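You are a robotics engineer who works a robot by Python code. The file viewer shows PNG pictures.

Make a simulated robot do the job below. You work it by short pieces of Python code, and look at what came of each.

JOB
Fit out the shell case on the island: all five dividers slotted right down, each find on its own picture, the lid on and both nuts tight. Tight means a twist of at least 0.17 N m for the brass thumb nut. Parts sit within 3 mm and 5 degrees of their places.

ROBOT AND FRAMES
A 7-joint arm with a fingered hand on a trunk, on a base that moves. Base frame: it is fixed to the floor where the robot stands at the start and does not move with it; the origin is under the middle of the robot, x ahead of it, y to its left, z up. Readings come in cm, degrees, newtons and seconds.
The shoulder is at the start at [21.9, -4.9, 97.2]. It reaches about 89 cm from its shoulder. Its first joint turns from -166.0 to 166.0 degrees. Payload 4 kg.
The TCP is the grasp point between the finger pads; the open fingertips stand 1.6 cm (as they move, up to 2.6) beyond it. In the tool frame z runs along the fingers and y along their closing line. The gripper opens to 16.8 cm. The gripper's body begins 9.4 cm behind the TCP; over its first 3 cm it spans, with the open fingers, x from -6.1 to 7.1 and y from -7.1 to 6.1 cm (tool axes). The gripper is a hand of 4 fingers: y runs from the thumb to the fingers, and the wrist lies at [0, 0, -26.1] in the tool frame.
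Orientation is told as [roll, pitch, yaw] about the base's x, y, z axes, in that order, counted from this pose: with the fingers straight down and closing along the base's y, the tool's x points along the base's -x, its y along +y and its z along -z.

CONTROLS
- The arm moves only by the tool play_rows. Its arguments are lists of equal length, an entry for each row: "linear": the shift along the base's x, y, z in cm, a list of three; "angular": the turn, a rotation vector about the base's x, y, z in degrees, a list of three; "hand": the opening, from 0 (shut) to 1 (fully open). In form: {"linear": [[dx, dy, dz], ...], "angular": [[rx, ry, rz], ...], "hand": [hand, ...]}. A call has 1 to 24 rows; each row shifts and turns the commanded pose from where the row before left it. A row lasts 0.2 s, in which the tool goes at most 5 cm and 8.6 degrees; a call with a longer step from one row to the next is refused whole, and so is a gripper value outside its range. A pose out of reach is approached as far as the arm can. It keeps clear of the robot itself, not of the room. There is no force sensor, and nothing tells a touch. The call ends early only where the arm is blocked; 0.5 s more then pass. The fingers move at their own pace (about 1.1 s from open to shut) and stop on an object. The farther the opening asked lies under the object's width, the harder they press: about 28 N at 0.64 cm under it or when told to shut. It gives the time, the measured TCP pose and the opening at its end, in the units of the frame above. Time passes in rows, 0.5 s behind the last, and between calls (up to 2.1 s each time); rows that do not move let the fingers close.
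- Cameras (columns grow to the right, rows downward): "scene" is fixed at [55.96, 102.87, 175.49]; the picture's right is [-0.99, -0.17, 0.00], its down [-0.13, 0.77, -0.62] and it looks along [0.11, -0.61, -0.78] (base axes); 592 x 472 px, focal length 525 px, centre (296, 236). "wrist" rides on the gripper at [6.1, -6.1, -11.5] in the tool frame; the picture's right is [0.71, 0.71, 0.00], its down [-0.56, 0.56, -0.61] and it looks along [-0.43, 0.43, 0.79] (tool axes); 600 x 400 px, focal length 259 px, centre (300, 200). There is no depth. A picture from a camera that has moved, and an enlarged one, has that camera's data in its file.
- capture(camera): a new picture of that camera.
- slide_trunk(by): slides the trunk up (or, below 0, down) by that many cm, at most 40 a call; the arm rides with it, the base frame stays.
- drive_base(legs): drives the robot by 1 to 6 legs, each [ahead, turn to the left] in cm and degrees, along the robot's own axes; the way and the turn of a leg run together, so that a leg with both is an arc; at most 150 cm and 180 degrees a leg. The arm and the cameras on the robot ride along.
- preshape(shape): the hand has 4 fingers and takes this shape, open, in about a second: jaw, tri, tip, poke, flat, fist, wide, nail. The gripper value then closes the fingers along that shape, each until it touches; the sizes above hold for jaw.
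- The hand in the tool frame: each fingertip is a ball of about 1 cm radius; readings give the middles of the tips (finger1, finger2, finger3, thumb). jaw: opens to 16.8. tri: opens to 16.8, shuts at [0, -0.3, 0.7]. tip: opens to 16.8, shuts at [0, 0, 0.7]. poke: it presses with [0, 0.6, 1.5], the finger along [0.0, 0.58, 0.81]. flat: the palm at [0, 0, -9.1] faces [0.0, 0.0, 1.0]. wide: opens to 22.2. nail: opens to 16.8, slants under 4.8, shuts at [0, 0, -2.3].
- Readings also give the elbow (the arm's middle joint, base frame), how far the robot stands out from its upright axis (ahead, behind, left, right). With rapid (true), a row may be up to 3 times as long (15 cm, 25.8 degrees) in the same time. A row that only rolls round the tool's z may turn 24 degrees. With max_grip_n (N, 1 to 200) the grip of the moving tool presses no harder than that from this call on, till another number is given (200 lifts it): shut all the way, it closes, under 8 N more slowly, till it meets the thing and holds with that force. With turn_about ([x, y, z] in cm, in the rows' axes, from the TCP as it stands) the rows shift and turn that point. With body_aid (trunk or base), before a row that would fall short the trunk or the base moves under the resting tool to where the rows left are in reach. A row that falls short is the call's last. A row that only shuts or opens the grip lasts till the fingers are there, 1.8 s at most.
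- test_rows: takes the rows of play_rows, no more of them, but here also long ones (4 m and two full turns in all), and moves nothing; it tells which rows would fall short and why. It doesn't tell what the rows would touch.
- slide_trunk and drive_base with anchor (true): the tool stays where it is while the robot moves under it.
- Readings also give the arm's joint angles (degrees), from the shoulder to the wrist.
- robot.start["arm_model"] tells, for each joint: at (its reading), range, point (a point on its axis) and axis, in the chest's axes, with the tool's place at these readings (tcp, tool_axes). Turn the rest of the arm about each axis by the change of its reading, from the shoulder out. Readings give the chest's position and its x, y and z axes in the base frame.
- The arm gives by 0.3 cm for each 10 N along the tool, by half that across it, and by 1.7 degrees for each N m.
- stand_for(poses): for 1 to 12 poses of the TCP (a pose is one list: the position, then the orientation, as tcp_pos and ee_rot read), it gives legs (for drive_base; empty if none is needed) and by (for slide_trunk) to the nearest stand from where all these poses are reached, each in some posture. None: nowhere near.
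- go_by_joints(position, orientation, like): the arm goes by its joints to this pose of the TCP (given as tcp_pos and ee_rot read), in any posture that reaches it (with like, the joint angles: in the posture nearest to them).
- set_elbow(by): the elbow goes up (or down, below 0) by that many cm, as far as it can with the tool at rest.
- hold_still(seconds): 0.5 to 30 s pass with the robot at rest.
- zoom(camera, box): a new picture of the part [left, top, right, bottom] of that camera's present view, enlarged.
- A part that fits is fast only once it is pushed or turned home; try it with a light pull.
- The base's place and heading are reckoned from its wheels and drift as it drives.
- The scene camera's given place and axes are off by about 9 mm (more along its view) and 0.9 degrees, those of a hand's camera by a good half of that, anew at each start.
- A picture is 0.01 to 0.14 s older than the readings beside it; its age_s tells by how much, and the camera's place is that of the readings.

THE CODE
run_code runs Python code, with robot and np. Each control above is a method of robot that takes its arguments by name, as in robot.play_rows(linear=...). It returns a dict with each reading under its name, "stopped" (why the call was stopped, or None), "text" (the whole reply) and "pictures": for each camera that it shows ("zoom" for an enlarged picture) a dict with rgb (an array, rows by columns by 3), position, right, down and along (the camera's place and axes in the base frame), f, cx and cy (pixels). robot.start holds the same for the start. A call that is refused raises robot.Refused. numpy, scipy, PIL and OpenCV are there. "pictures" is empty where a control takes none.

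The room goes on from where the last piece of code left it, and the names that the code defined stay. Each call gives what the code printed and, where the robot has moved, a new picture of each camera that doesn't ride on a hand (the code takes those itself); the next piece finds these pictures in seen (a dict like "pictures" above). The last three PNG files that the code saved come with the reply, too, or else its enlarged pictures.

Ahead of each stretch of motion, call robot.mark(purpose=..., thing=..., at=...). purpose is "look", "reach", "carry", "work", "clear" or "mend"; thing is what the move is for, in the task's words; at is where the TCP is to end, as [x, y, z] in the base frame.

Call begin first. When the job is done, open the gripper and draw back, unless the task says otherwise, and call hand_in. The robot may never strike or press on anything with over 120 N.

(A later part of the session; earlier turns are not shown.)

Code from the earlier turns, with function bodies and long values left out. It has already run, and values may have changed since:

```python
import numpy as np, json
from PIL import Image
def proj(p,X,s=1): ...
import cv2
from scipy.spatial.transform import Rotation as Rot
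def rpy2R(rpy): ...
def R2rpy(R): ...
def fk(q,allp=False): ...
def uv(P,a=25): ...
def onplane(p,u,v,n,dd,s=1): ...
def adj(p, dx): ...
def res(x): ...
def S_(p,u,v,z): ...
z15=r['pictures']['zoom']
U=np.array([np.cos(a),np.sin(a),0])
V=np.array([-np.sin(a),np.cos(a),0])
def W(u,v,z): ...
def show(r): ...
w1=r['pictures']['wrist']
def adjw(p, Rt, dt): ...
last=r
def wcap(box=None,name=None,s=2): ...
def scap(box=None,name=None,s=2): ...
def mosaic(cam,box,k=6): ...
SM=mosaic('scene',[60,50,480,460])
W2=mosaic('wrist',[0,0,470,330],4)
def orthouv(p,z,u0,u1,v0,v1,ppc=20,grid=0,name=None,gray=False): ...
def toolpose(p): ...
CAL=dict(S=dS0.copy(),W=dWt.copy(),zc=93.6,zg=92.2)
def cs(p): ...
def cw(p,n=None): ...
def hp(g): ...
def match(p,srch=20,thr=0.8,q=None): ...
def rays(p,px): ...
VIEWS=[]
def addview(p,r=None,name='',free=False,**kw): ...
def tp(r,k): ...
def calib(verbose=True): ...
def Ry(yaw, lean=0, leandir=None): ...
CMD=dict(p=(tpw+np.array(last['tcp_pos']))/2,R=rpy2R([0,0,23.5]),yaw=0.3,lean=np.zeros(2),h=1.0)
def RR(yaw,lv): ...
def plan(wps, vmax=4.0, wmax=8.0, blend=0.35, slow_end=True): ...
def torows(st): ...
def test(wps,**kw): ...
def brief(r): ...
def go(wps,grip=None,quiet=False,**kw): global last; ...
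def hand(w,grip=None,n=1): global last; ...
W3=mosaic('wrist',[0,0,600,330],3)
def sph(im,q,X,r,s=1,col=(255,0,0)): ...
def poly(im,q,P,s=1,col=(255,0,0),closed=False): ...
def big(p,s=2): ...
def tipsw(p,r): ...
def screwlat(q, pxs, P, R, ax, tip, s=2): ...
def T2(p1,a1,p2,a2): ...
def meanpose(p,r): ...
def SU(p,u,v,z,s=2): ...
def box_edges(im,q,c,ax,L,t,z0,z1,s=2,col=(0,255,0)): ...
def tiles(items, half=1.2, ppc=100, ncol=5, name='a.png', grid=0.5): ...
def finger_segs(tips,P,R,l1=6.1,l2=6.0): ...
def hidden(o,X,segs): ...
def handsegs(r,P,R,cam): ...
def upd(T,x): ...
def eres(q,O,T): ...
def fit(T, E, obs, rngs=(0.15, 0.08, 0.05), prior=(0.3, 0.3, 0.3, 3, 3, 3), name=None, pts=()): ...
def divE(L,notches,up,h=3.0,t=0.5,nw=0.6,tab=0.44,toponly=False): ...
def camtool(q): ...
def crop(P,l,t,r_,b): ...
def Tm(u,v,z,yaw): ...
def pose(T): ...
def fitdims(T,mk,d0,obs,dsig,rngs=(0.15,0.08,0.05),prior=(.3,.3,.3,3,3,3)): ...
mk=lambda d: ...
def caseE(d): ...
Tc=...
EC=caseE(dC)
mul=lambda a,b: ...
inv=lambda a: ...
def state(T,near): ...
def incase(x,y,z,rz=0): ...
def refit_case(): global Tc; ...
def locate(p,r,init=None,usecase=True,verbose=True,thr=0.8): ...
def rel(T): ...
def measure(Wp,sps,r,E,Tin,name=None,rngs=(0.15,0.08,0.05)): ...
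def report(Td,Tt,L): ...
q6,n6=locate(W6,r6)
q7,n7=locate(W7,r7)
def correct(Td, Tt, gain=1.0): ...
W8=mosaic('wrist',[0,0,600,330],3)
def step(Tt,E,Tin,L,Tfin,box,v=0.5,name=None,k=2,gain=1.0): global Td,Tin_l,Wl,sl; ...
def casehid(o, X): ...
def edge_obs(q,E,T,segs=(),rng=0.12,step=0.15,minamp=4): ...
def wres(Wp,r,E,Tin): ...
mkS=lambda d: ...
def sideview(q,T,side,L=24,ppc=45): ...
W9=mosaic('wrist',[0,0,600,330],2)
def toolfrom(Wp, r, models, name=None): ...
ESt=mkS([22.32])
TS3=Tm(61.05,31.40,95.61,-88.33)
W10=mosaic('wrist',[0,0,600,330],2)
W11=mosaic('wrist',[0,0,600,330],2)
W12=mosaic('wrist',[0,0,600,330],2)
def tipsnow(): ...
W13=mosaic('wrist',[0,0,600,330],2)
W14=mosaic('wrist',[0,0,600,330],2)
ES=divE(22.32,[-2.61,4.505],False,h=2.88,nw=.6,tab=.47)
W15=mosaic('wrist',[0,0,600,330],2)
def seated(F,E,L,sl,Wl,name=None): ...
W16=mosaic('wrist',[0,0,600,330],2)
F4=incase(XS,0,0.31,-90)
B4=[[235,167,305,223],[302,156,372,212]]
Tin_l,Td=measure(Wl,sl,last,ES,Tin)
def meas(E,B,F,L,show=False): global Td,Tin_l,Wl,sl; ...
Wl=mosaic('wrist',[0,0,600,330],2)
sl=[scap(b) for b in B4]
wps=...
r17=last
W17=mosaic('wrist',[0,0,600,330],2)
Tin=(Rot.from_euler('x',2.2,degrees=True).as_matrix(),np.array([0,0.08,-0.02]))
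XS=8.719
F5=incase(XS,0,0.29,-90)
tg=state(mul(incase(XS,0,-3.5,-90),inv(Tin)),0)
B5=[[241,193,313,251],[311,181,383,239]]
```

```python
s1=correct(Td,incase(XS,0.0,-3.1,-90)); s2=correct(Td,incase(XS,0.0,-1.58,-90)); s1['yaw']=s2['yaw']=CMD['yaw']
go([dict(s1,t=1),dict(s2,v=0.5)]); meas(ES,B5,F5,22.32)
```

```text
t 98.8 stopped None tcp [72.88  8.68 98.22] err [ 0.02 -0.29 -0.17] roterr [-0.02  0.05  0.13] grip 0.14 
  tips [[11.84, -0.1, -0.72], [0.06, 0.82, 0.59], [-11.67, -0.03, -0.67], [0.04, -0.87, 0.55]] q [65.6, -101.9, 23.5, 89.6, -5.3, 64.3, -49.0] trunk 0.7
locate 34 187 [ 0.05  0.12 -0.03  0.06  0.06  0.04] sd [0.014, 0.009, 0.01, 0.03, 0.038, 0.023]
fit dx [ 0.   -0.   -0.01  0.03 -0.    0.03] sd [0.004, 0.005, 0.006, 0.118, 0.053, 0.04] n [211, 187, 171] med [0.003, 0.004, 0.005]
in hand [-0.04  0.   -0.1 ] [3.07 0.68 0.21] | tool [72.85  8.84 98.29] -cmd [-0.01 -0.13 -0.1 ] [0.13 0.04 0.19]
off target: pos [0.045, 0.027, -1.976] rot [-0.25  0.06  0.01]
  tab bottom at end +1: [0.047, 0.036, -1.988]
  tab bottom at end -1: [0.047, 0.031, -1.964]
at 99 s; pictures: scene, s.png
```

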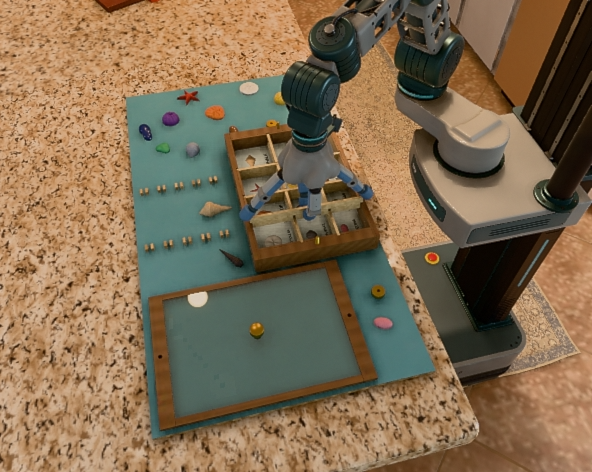

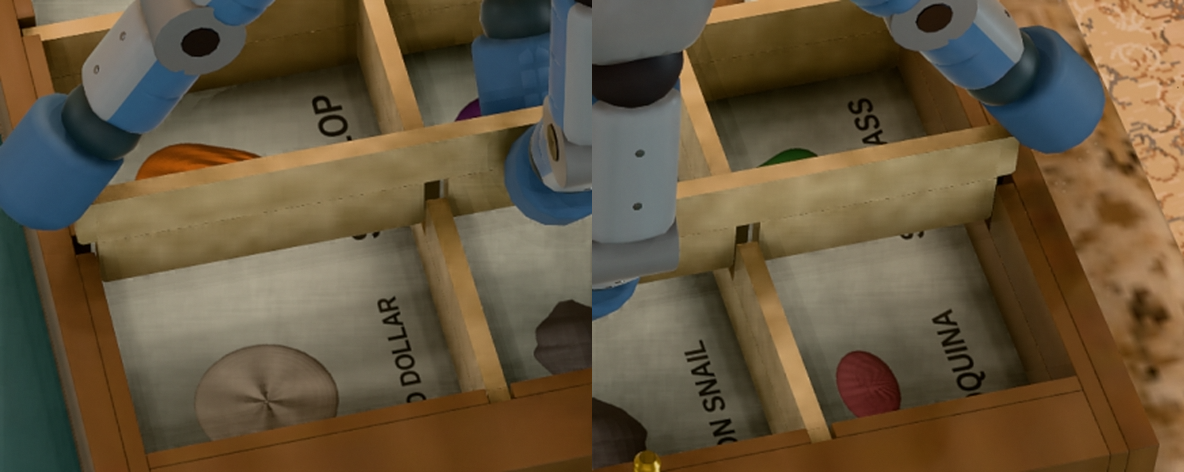

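```python
robot.mark(purpose='work',thing='last short divider',at=(CMD['p']+[0,0,-1.2]).tolist())
go([dict(d=[0.02,-0.015,-0.25],t=1),dict(d=[0,0,-0.33],v=0.25)]); meas(ES,B5,F5,22.32)
```

```text
t 99.8 stopped None tcp [72.91  8.82 97.95] err [ 0.02 -0.13  0.14] roterr [-0.02 -0.05  0.13] grip 0.14 
  tips [[11.84, -0.1, -0.72], [0.06, 0.82, 0.59], [-11.67, -0.03, -0.67], [-0.01, -0.87, 0.53]] q [65.7, -102.0, 23.8, 89.9, -5.1, 63.7, -49.1] trunk 0.7
locate 43 177 [-0.02  0.04 -0.04  0.02  0.13  0.02] sd [0.006, 0.009, 0.006, 0.027, 0.013, 0.01]
fit dx [ 0.   -0.   -0.02 -0.22  0.02 -0.01] sd [0.005, 0.005, 0.006, 0.118, 0.052, 0.04] n [213, 183, 166] med [0.003, 0.004, 0.005]
in hand [-0.04 -0.   -0.12] [2.85 0.7  0.2 ] | tool [72.86  8.87 97.96] -cmd [-0.03 -0.08  0.16] [ 0.14 -0.05  0.15]
off target: pos [0.045, 0.054, -1.666] rot [-0.49 -0.    0.04]
  tab bottom at end +1: [0.045, 0.075, -1.665]
  tab bottom at end -1: [0.045, 0.058, -1.667]
at 100 s; pictures: scene, s.png
```

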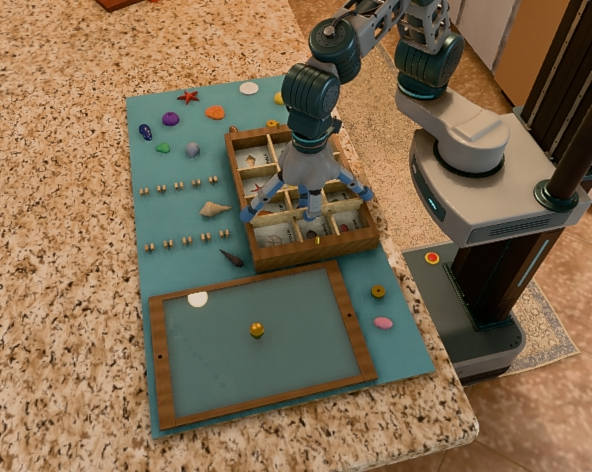

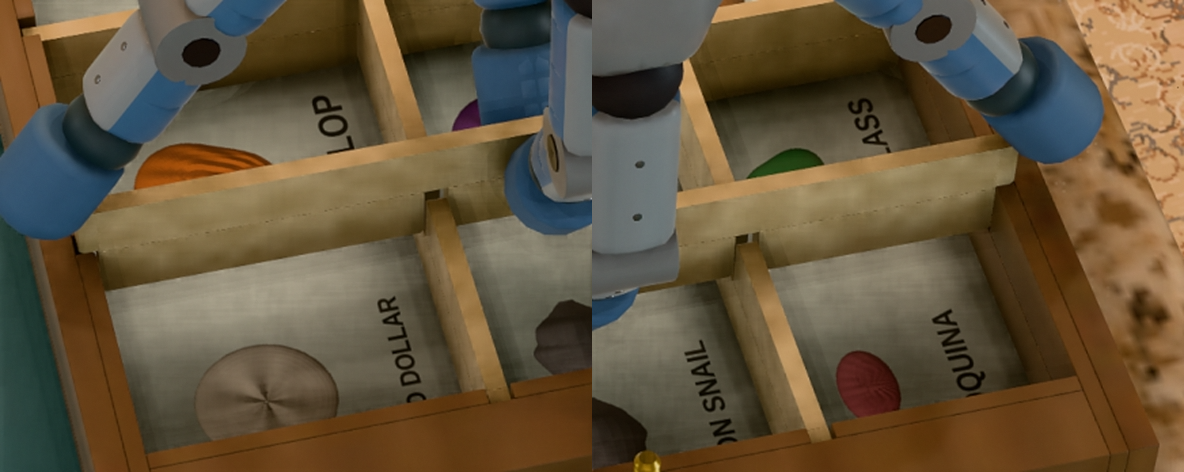

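```python
go([dict(d=[0.01,-0.03,0.17],t=1),dict(d=[0.01,-0.11,0],t=2)]); meas(ES,B5,F5,22.32)
```

```text
t 101.1 stopped None tcp [73.02  8.59 98.04] err [ 0.11 -0.22  0.06] roterr [-0.02  0.05  0.13] grip 0.14 
  tips [[11.84, -0.1, -0.72], [0.06, 0.82, 0.59], [-11.67, -0.03, -0.67], [-0.02, -0.92, 0.63]] q [65.6, -101.7, 23.8, 89.9, -5.2, 63.8, -49.3] trunk 0.7
locate 24 178 [ 0.09  0.09  0.11  0.03  0.06 -0.02] sd [0.015, 0.01, 0.012, 0.034, 0.041, 0.03]
fit dx [ 0.01  0.01  0.04  0.09 -0.06  0.02] sd [0.004, 0.005, 0.006, 0.118, 0.052, 0.04] n [208, 184, 166] med [0.004, 0.004, 0.005]
in hand [-0.03  0.01 -0.08] [2.94 0.64 0.22] | tool [72.96  8.75 97.94] -cmd [ 0.05 -0.06 -0.03] [0.11 0.09 0.23]
off target: pos [-0.041, -0.055, -1.608] rot [-0.37  0.08 -0.01]
  tab bottom at end +1: [-0.039, -0.047, -1.624]
  tab bottom at end -1: [-0.039, -0.044, -1.593]
at 101 s; pictures: scene, s.png
```

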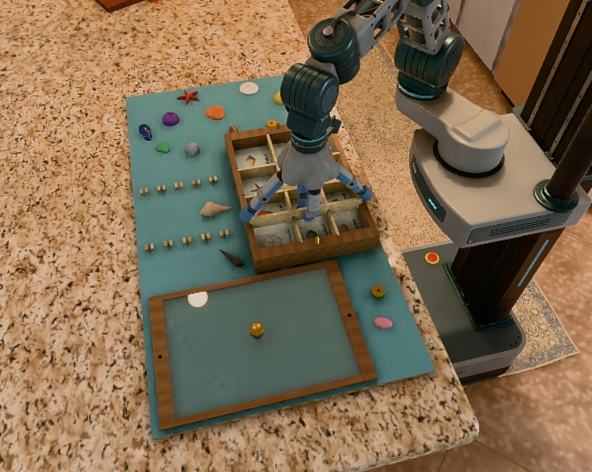

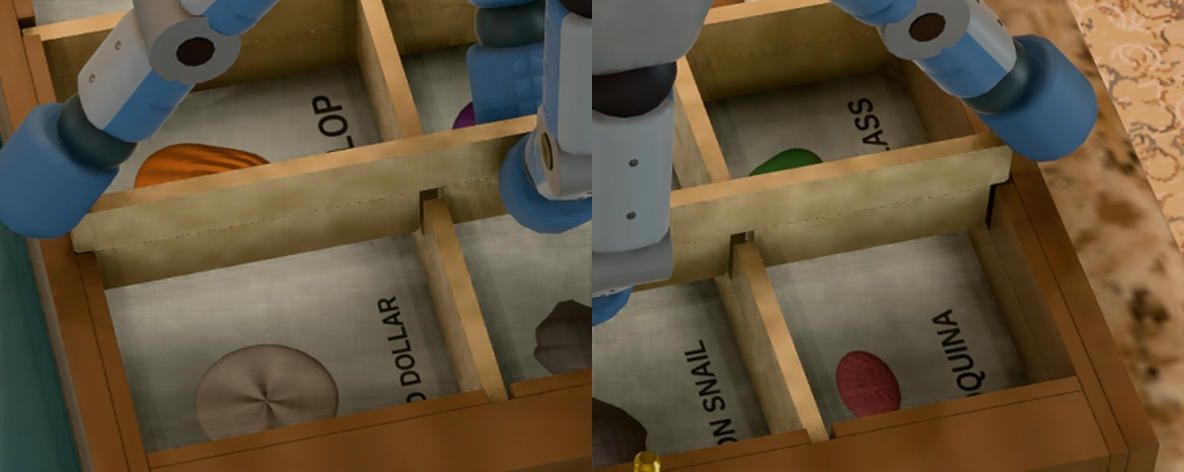

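```python
go([dict(d=[-0.01,0.015,-0.45],v=0.25)]); meas(ES,B5,F5,22.32)
```

```text
t 101.8 stopped None tcp [72.94  8.66 97.68] err [ 0.04 -0.17  0.15] roterr [ 0.18 -0.35  0.14] grip 0.14 
  tips [[11.77, 0.02, -0.75], [0.06, 0.82, 0.59], [-11.67, -0.03, -0.67], [-0.02, -0.92, 0.63]] q [65.8, -102.1, 23.9, 90.5, -4.6, 62.8, -49.6] trunk 0.7
locate 43 172 [-0.17  0.09 -0.05  0.    0.06 -0.02] sd [0.006, 0.008, 0.007, 0.027, 0.014, 0.011]
fit dx [ 0.01 -0.03 -0.04 -0.08 -0.43 -0.02] sd [0.004, 0.005, 0.006, 0.118, 0.052, 0.04] n [209, 179, 152] med [0.003, 0.003, 0.004]
in hand [-0.02 -0.02 -0.12] [2.85 0.21 0.19] | tool [72.93  8.79 97.57] -cmd [ 0.04 -0.03  0.05] [ 0.1  -0.32  0.14]
off target: pos [-0.01, -0.042, -1.284] rot [-0.44 -0.77  0.06]
  tab bottom at end +1: [-0.03, -0.019, -1.135]
  tab bottom at end -1: [-0.028, -0.043, -1.433]
at 102 s; pictures: scene, s.png
```

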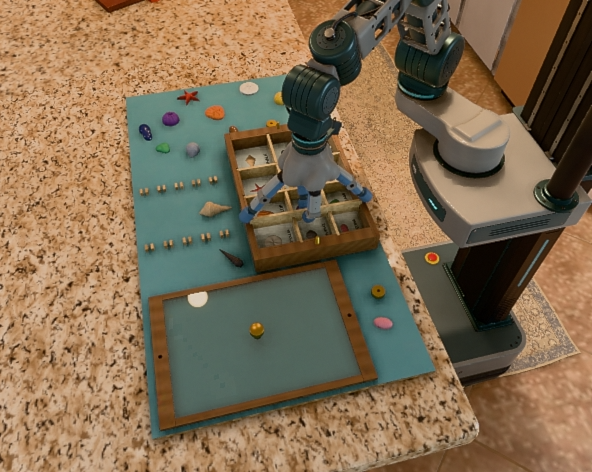

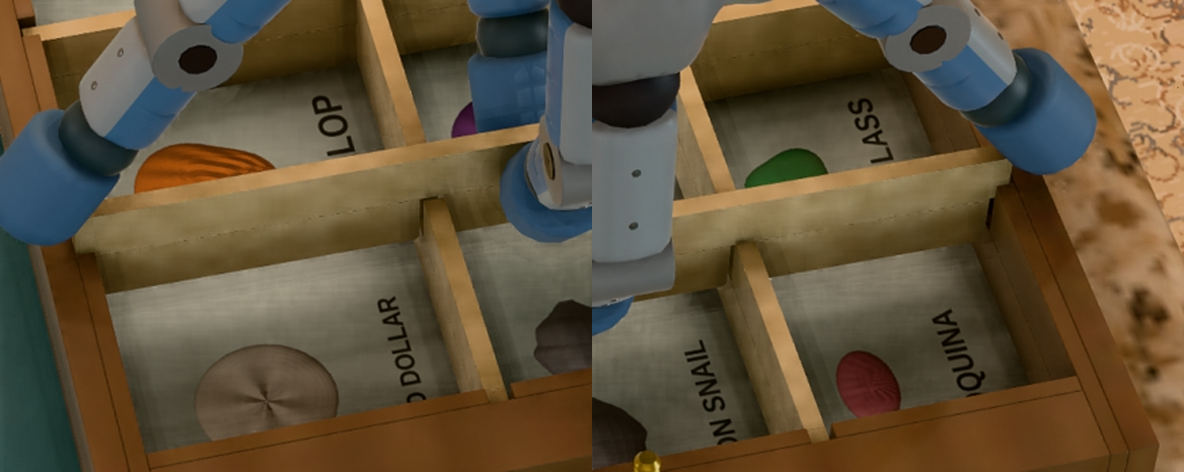

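```python
go([dict(d=[0,0.04,0.08],t=1),dict(d=[0,0.1,0],t=1),dict(d=[0,0.02,-0.25],t=1)]); meas(ES,B5,F5,22.32)
```

```text
t 102.9 stopped None tcp [72.9   8.64 97.3 ] err [ 0.   -0.35 -0.06] roterr [ 0.18 -0.15  0.24] grip 0.13 
  tips [[11.77, 0.02, -0.75], [0.06, 0.82, 0.59], [-11.67, -0.03, -0.67], [-0.02, -0.92, 0.63]] q [65.7, -102.1, 24.3, 90.6, -4.8, 62.5, -49.4] trunk 0.7
locate 34 165 [ 0.04  0.05  0.04  0.05 -0.04  0.  ] sd [0.014, 0.01, 0.011, 0.033, 0.04, 0.026]
fit dx [-0.   -0.    0.02 -0.01  0.25  0.04] sd [0.006, 0.005, 0.006, 0.118, 0.053, 0.04] n [202, 183, 154] med [0.004, 0.004, 0.004]
in hand [-0.02 -0.02 -0.1 ] [2.84 0.46 0.24] | tool [72.85  8.85 97.21] -cmd [-0.04 -0.13 -0.15] [0.08 0.02 0.25]
off target: pos [0.065, 0.015, -0.9] rot [-0.43 -0.18 -0.01]
  tab bottom at end +1: [0.06, 0.024, -0.865]
  tab bottom at end -1: [0.06, 0.027, -0.934]
at 103 s; pictures: scene, s.png
```

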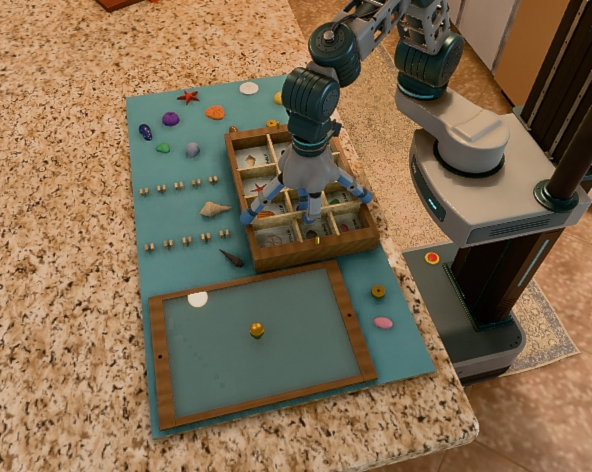

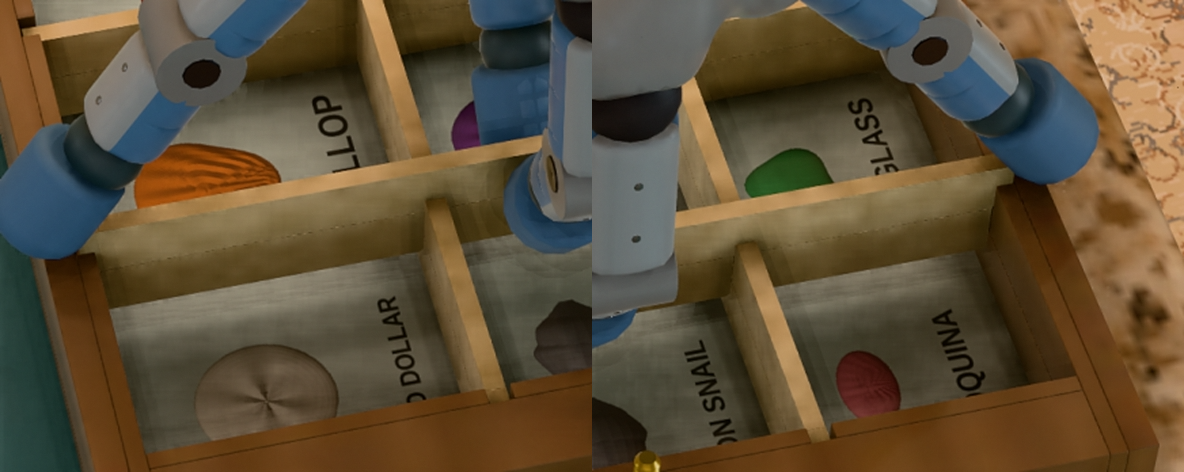

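```python
go([dict(d=[0.02,0,-0.17],t=1)],quiet=True); hand(3.0)
Wl=mosaic('wrist',[0,0,600,330],2); sl=[scap(b) for b in B5]; Image.fromarray(np.hstack([s['rgb'] for s in sl]).astype(np.uint8)).save('s.png')
T=seated(F5,ES,22.32,sl,Wl)
```

```text
t 104.7 stopped None tcp [72.91  8.7  97.2 ] err [-0.   -0.29  0.01] roterr [ 0.18 -0.15  0.14] grip 3.15 
  tips [[12.37, 0.0, -1.2], [-0.04, 2.41, 0.61], [-12.31, -0.03, -1.16], [0.04, -2.55, 0.63]] q [65.7, -102.1, 24.4, 90.7, -4.9, 62.3, -49.4] trunk 0.7
locate 32 176 [-0.11  0.09 -0.03  0.06 -0.01  0.08] sd [0.01, 0.009, 0.007, 0.028, 0.025, 0.024]
fit dx [ 0.05  0.   -0.01  0.05 -0.02 -0.09] sd [0.006, 0.004, 0.004, 0.103, 0.034, 0.023] n [351, 185, 141] med [0.004, 0.004, 0.005]
off target: pos [0.045, 0.003, -0.01] rot [ 0.05 -0.02 -0.09]
  tab bottom at end +1: [0.045, -0.015, -0.007]
  tab bottom at end -1: [0.045, 0.019, -0.013]
at 105 s; pictures: scene, s.png
```

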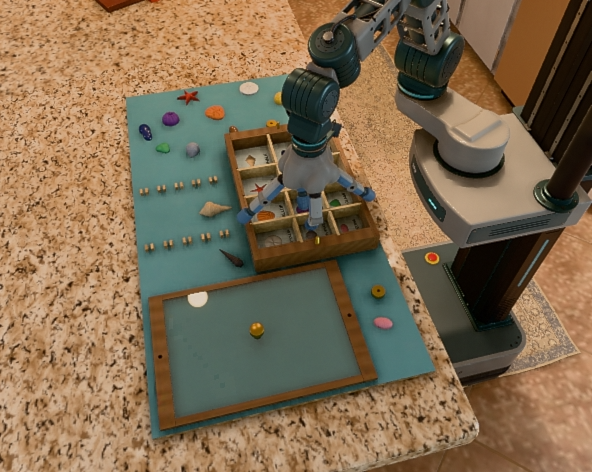

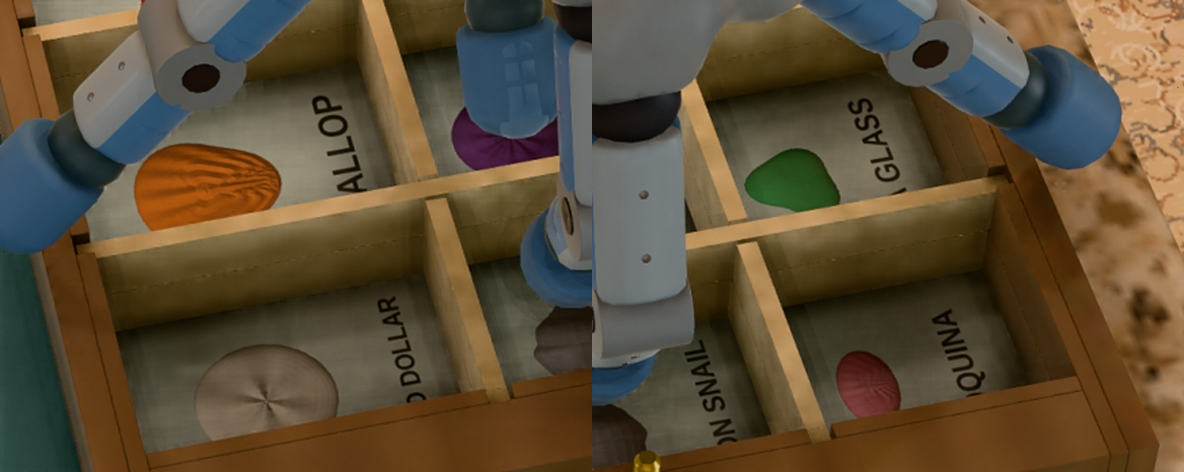

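```python
orthouv(cs(SM),CAL['zc'],61,85,-16.5,16.5,36,grid=1,name='a.png')
ZM=92.72
FD={'whelk':(90.3,1),'auger':(88.3,13.3),'snail':(92.4,-17),'glass':(98.8,-19.3),'mussel':(102.1,-25.6),'urchin':(96,-28.8),'star':(90.5,-38),'scallop':(85.8,-30),'dollar':(76.5,-38),'cockle':(68.8,-32),'olive':(82.3,-21),'coquina':(65.5,33)}
def tiles2(items,half=4,ppc=37,ncol=4,name='a.png'):
    ims=[]
    for lab,q,z,u,v in items:
        u=round(u);v=round(v); im=orthouv(q,z,u-half,u+half,v-half,v+half,ppc); n=im.shape[0]
        for g in range(-half+1,half):
            for g2 in range(-half+1,half): cv2.drawMarker(im,(int(round(n/2+g*ppc-.5)),int(round(n/2+g2*ppc-.5))),(255,255,0) if g or g2 else (0,255,0),cv2.MARKER_CROSS,5 if g or g2 else 9,1)
        cv2.putText(im,'%s %d %d z%.1f'%(lab,u,v,z),(3,14),0,0.45,(255,255,255),1); im[:,-1]=255; im[-1]=255; ims.append(im)
    while len(ims)%ncol: ims.append(np.zeros_like(ims[0]))
    Image.fromarray(np.vstack([np.hstack(ims[i:i+ncol]) for i in range(0,len(ims),ncol)])).save(name)
tiles2([(k,cs(z15 if k=='dollar' else SM),93.4,*p) for k,p in FD.items()],name='b.png')
```

```text
at 105 s; pictures: a.png, b.png
```

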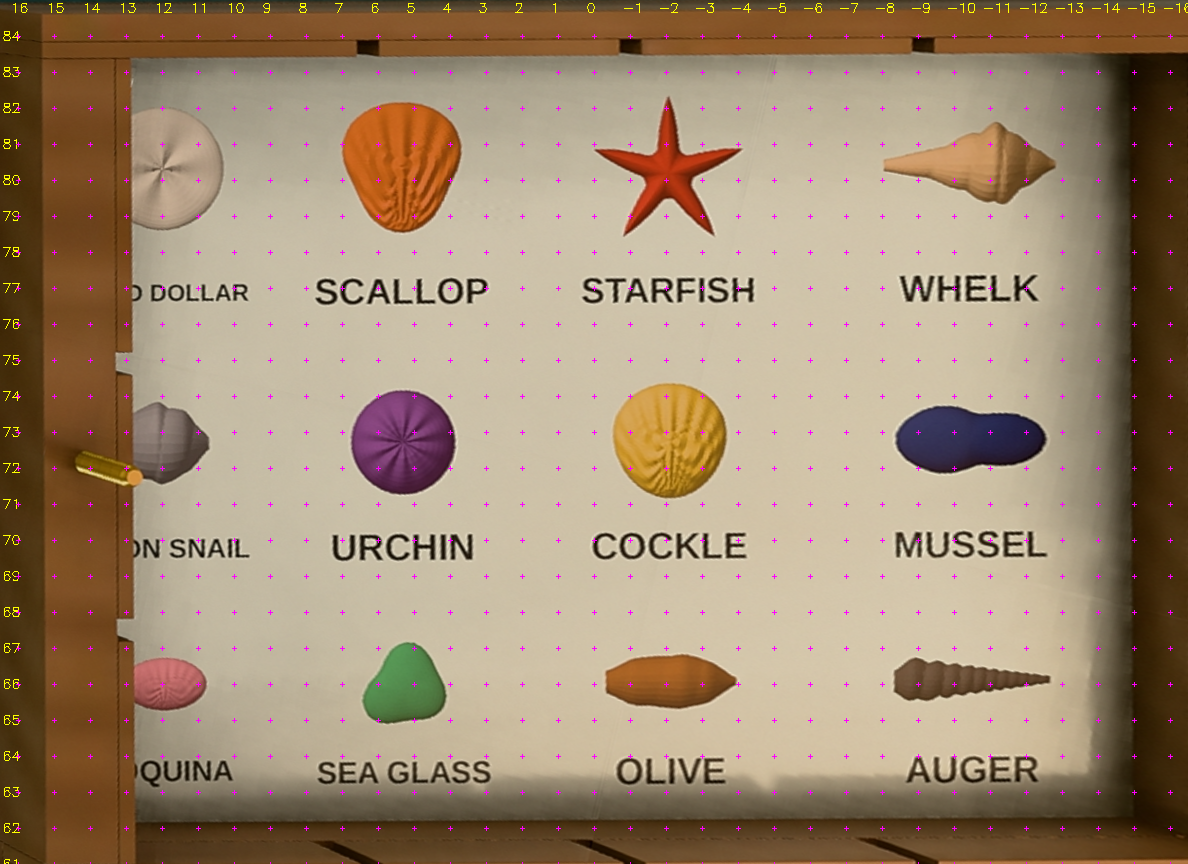

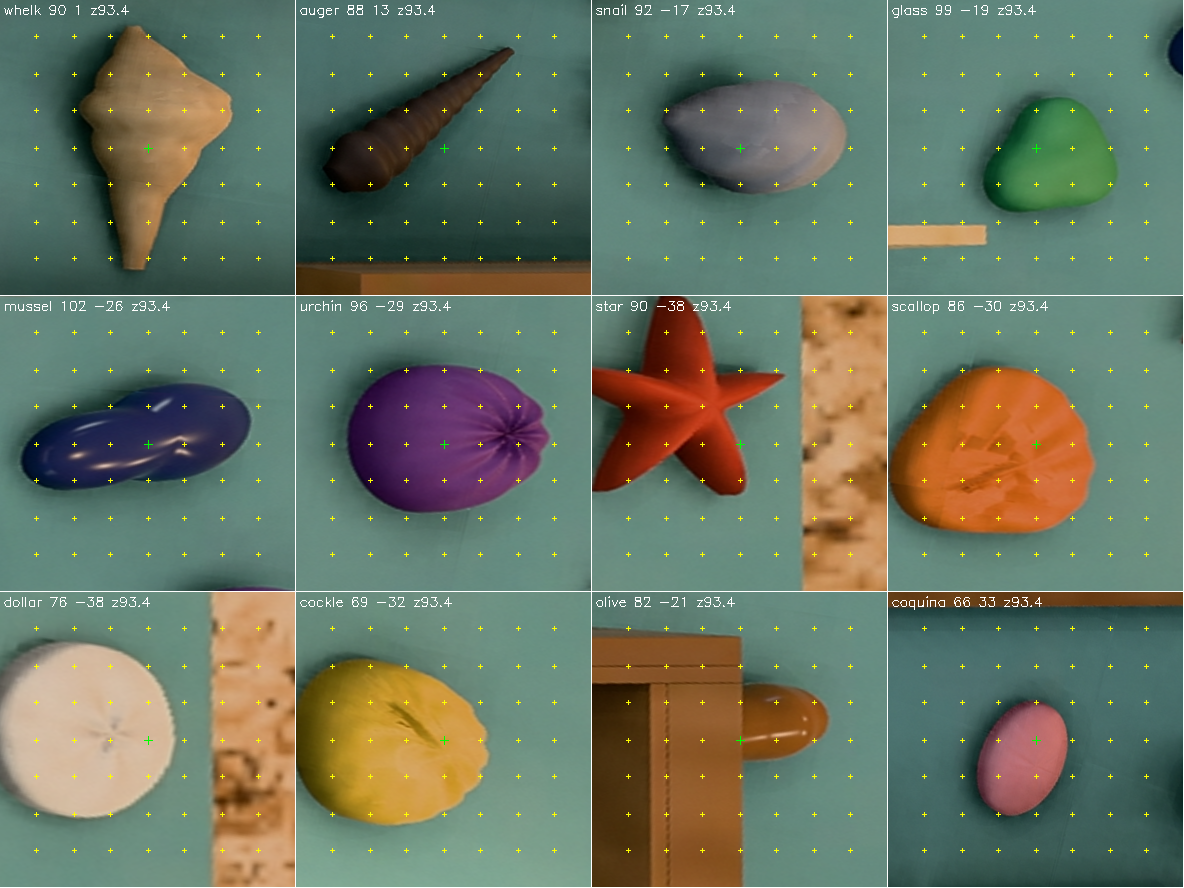

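```python
def matmask(q):
    if '_m' not in q:
        im=cv2.GaussianBlur(np.asarray(q['rgb']).astype(np.uint8),(0,0),0.7); hsv=cv2.cvtColor(im,cv2.COLOR_RGB2HSV).astype(int)
        q['_m']=(hsv[...,0]>=72)&(hsv[...,0]<=98)&(hsv[...,1]>35)&(hsv[...,2]>18)
    return q['_m']
def carve(c,views,half=4,hz=3.6,d=0.1,z0=None,maskf=matmask):
    z0=ZM if z0 is None else z0
    us=c[0]+np.arange(-half,half,d)+d/2; vs=c[1]+np.arange(-half,half,d)+d/2; zs=z0+np.arange(0,hz,d)+d/2
    G=np.stack(np.meshgrid(us,vs,zs,indexing='ij'),-1); X=G[...,:1]*U+G[...,1:2]*V; X[...,2]=G[...,2]; keep=np.ones(G.shape[:3],bool); used=0
    for q in views:
        px=proj(q,X); dep=(X-q['position'])@q['along']; m=maskf(q); H_,W_=m.shape
        i=np.floor(px[...,1]).astype(int); j=np.floor(px[...,0]).astype(int); ok=(dep>2)&(i>=0)&(j>=0)&(i<H_)&(j<W_)
        cut=np.zeros_like(keep); cut[ok]=m[i[ok],j[ok]]; keep&=~cut; used+=cut.mean()>0.2
    from scipy.ndimage import label,binary_opening
    keep=binary_opening(keep,iterations=1); lab,n=label(keep)
    if n>1:
        w=np.exp(-((G[...,0]-c[0])**2+(G[...,1]-c[1])**2)/2.0)*(G[...,2]<z0+1.5); keep=lab==1+np.argmax([w[lab==k].sum() for k in range(1,n+1)])
    return G,keep,used
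def hullimg(G,keep,lab,sc=4):
    h=np.where(keep.any(2),(keep*(G[...,2]-G[0,0,0,2]+0.1)).max(2),0)[::-1,::-1]
    im=cv2.applyColorMap(np.clip(h/3.6*255,0,255).astype(np.uint8),cv2.COLORMAP_TURBO)[...,::-1]; im[h==0]=30
    im=cv2.resize(im,None,fx=sc,fy=sc,interpolation=cv2.INTER_NEAREST).copy(); n=im.shape[0]; half=int(round(n/sc/20))
    for g in range(-half+1,half):
        for g2 in range(-half+1,half): cv2.drawMarker(im,(n//2+g*sc*10,n//2+g2*sc*10),(255,255,255),cv2.MARKER_CROSS,3 if g or g2 else 9,1)
    cv2.putText(im,lab,(3,14),0,0.45,(255,255,255),1); im[:,-1]=255; im[-1]=255; return im
FD.update(star=(91,-36.5),dollar=(76,-36),cockle=(69,-30.5),scallop=(86,-28.5),urchin=(96,-28),olive=(82,-20.5))
HV=[cs(SM),cs(z15),cw(W2,VIEWS[0]['n']),cw(w1,VIEWS[1]['n']),cw(W3,VIEWS[3]['n']),q6,q7]+[cw(w) for w in(W8,W9,W10,W11,W12,W13,W14,W15,W16,W17)]
ims=[];HULL={}
for k,c in FD.items():
    c=(round(c[0]),round(c[1])); G,keep,used=carve(c,HV); HULL[k]=(G,keep); P_=G[keep]
    print(k,used,'centroid',P_.mean(0),'min',P_.min(0),'max',P_.max(0)); ims.append(hullimg(G,keep,'%s %d %d'%(k,*c)))
Image.fromarray(np.vstack([np.hstack(ims[i:i+4]) for i in(0,4,8)])).save('a.png')
```

```text
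whelk 9 centroid [90.53  0.84 93.59] min [86.65 -0.65 92.77] max [93.25  2.35 95.37]
auger 6 centroid [88.2  14.14 93.24] min [86.85 11.25 92.77] max [90.35 15.95 94.27]
snail 11 centroid [ 92.3  -17.35  93.77] min [ 90.85 -19.35  92.77] max [ 93.75 -15.45  95.67]
glass 11 centroid [ 98.54 -19.08  93.7 ] min [ 97.45 -21.55  92.77] max [100.35 -15.75  95.57]
mussel 4 centroid [102.11 -26.14  93.48] min [100.75 -29.35  92.77] max [103.65 -23.05  95.77]
urchin 8 centroid [ 96.11 -28.83  93.87] min [ 94.25 -31.95  92.77] max [ 98.15 -26.05  96.27]
star 2 centroid [ 90.96 -35.03  94.37] min [ 88.55 -39.95  92.77] max [ 94.05 -32.05  96.27]
scallop 4 centroid [ 85.34 -28.66  94.03] min [ 83.55 -31.95  92.77] max [ 88.05 -25.55  96.27]
dollar 2 centroid [ 76.51 -35.    94.37] min [ 73.75 -39.65  92.77] max [ 79.15 -32.05  96.27]
cockle 4 centroid [ 68.91 -29.43  94.04] min [ 66.55 -33.95  92.77] max [ 71.05 -26.05  96.27]
olive 4 centroid [ 81.91 -18.08  94.28] min [ 78.05 -23.75  92.77] max [ 85.15 -16.05  96.27]
coquina 4 centroid [65.26 33.11 93.29] min [63.85 31.85 92.77] max [66.85 34.25 94.47]
at 105 s; pictures: a.png
```

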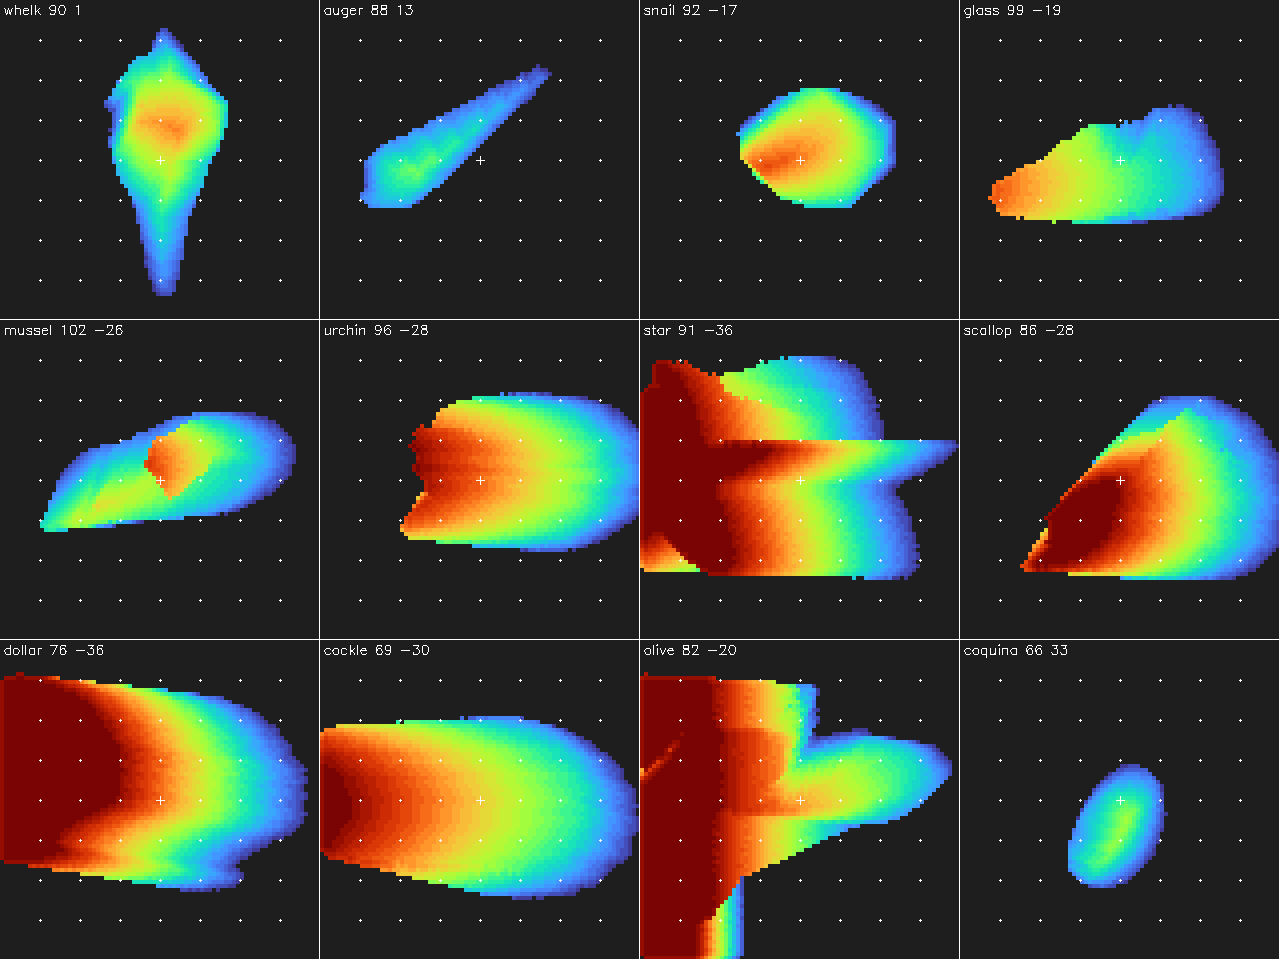

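```python
S0=robot.capture(camera='scene')['pictures']['scene']
Image.fromarray(S0['rgb']).resize((1184,944),Image.LANCZOS).save('s0.png')
W50=mosaic('wrist',[0,0,600,400],2)
Image.fromarray(W50['rgb']).save('w0.png')
orthouv(cs(SM),ZM+0.8,58,108,-42,38,ppc=18,grid=5,name='o0.png');
```

```text
at 105 s; pictures: s0.png, w0.png, o0.png
```

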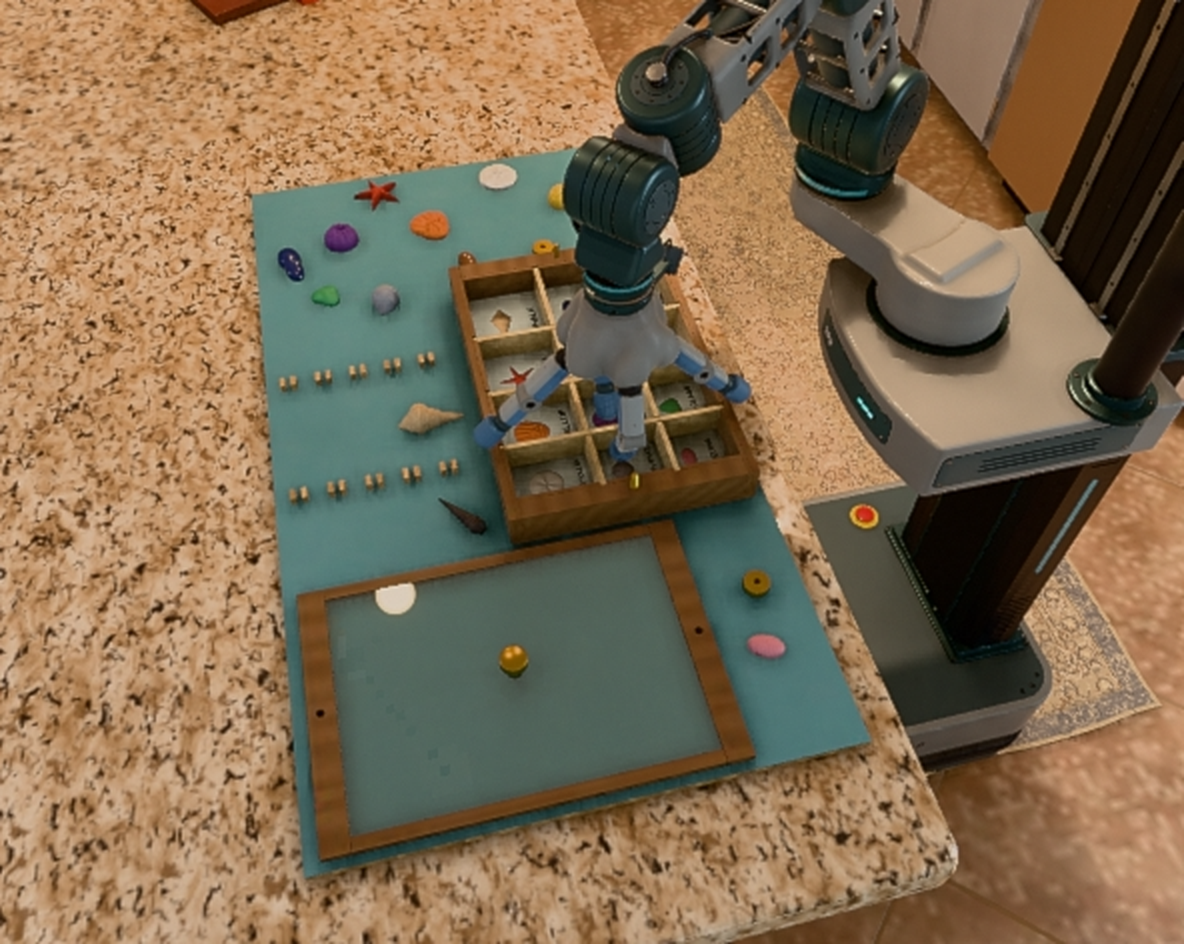

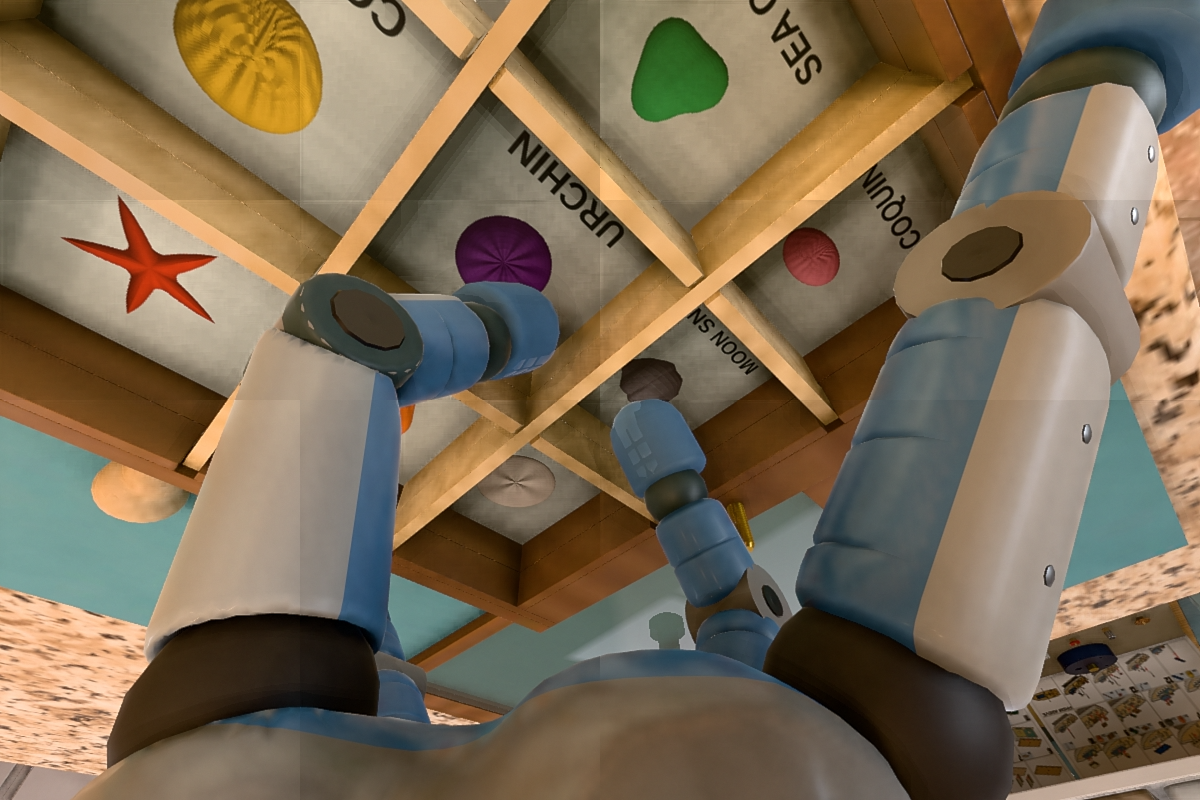

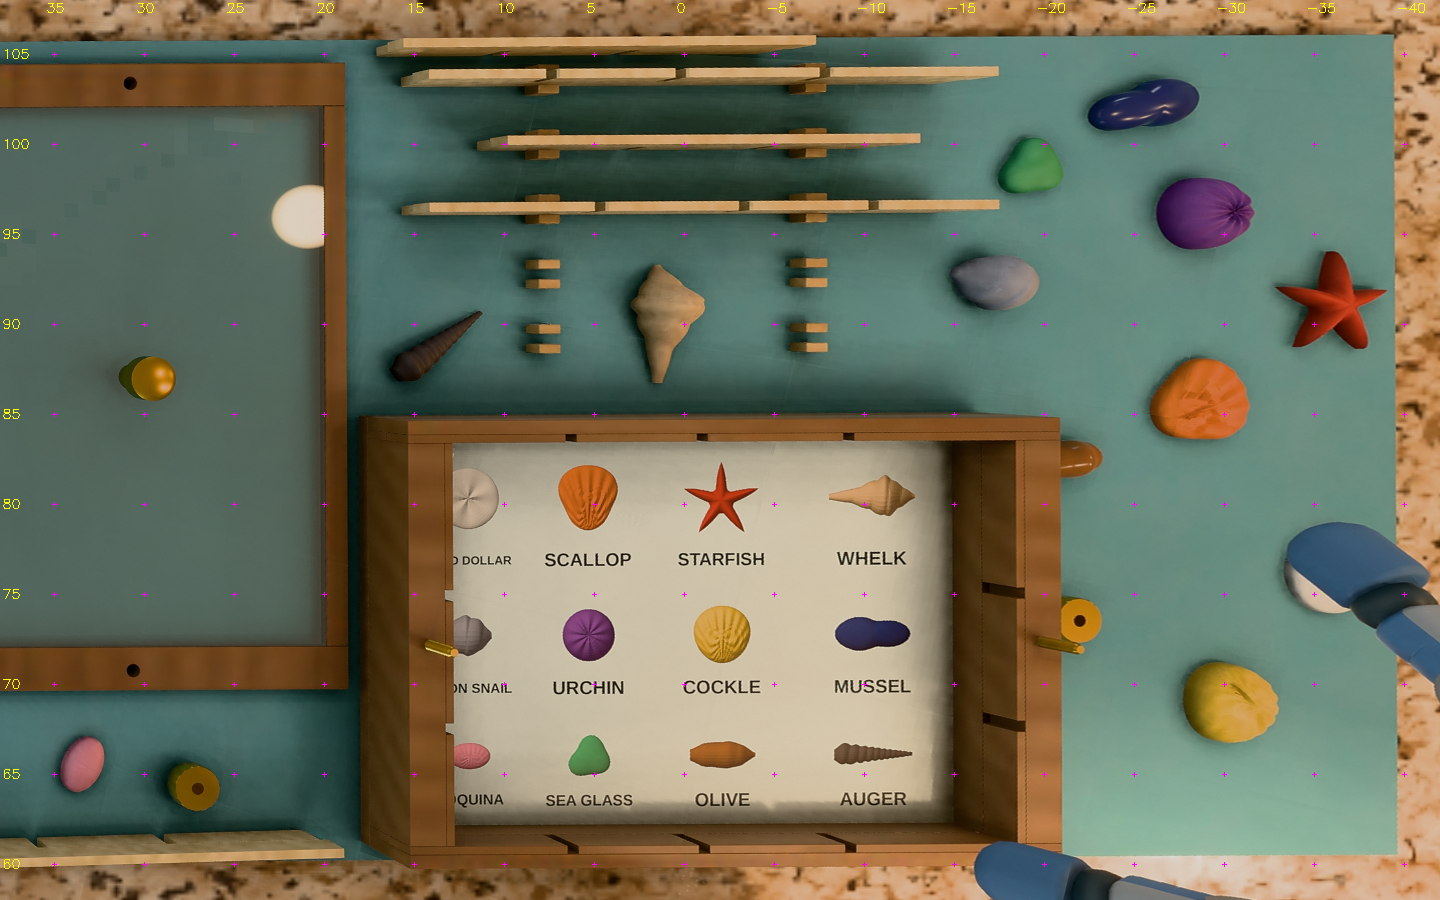

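```python
print(FD)
SM2=mosaic('scene',[120,60,420,360],6)
qS2=cs(SM2)
tiles2([('auger',qS2,ZM+0.7,89,13),('whelk',qS2,ZM+1.2,90,1),('coq',qS2,ZM+0.6,65,33),('moon',qS2,ZM+1.4,92,-17),('glass',qS2,ZM+0.5,99,-19),('mussel',qS2,ZM+0.8,102,-26),('urchin',qS2,ZM+1.2,96,-28),('star',qS2,ZM+0.3,91,-36),('scallop',qS2,ZM+0.4,86,-29),('dollar',qS2,ZM+0.3,76,-36),('cockle',cs(SM),ZM+0.8,69,-30),('olive',qS2,ZM+1,82,-21)],name='a.png')
```

```text
{'whelk': (90.3, 1), 'auger': (88.3, 13.3), 'snail': (92.4, -17), 'glass': (98.8, -19.3), 'mussel': (102.1, -25.6), 'urchin': (96, -28), 'star': (91, -36.5), 'scallop': (86, -28.5), 'dollar': (76, -36), 'cockle': (69, -30.5), 'olive': (82, -20.5), 'coquina': (65.5, 33)}
at 105 s; pictures: a.png
```

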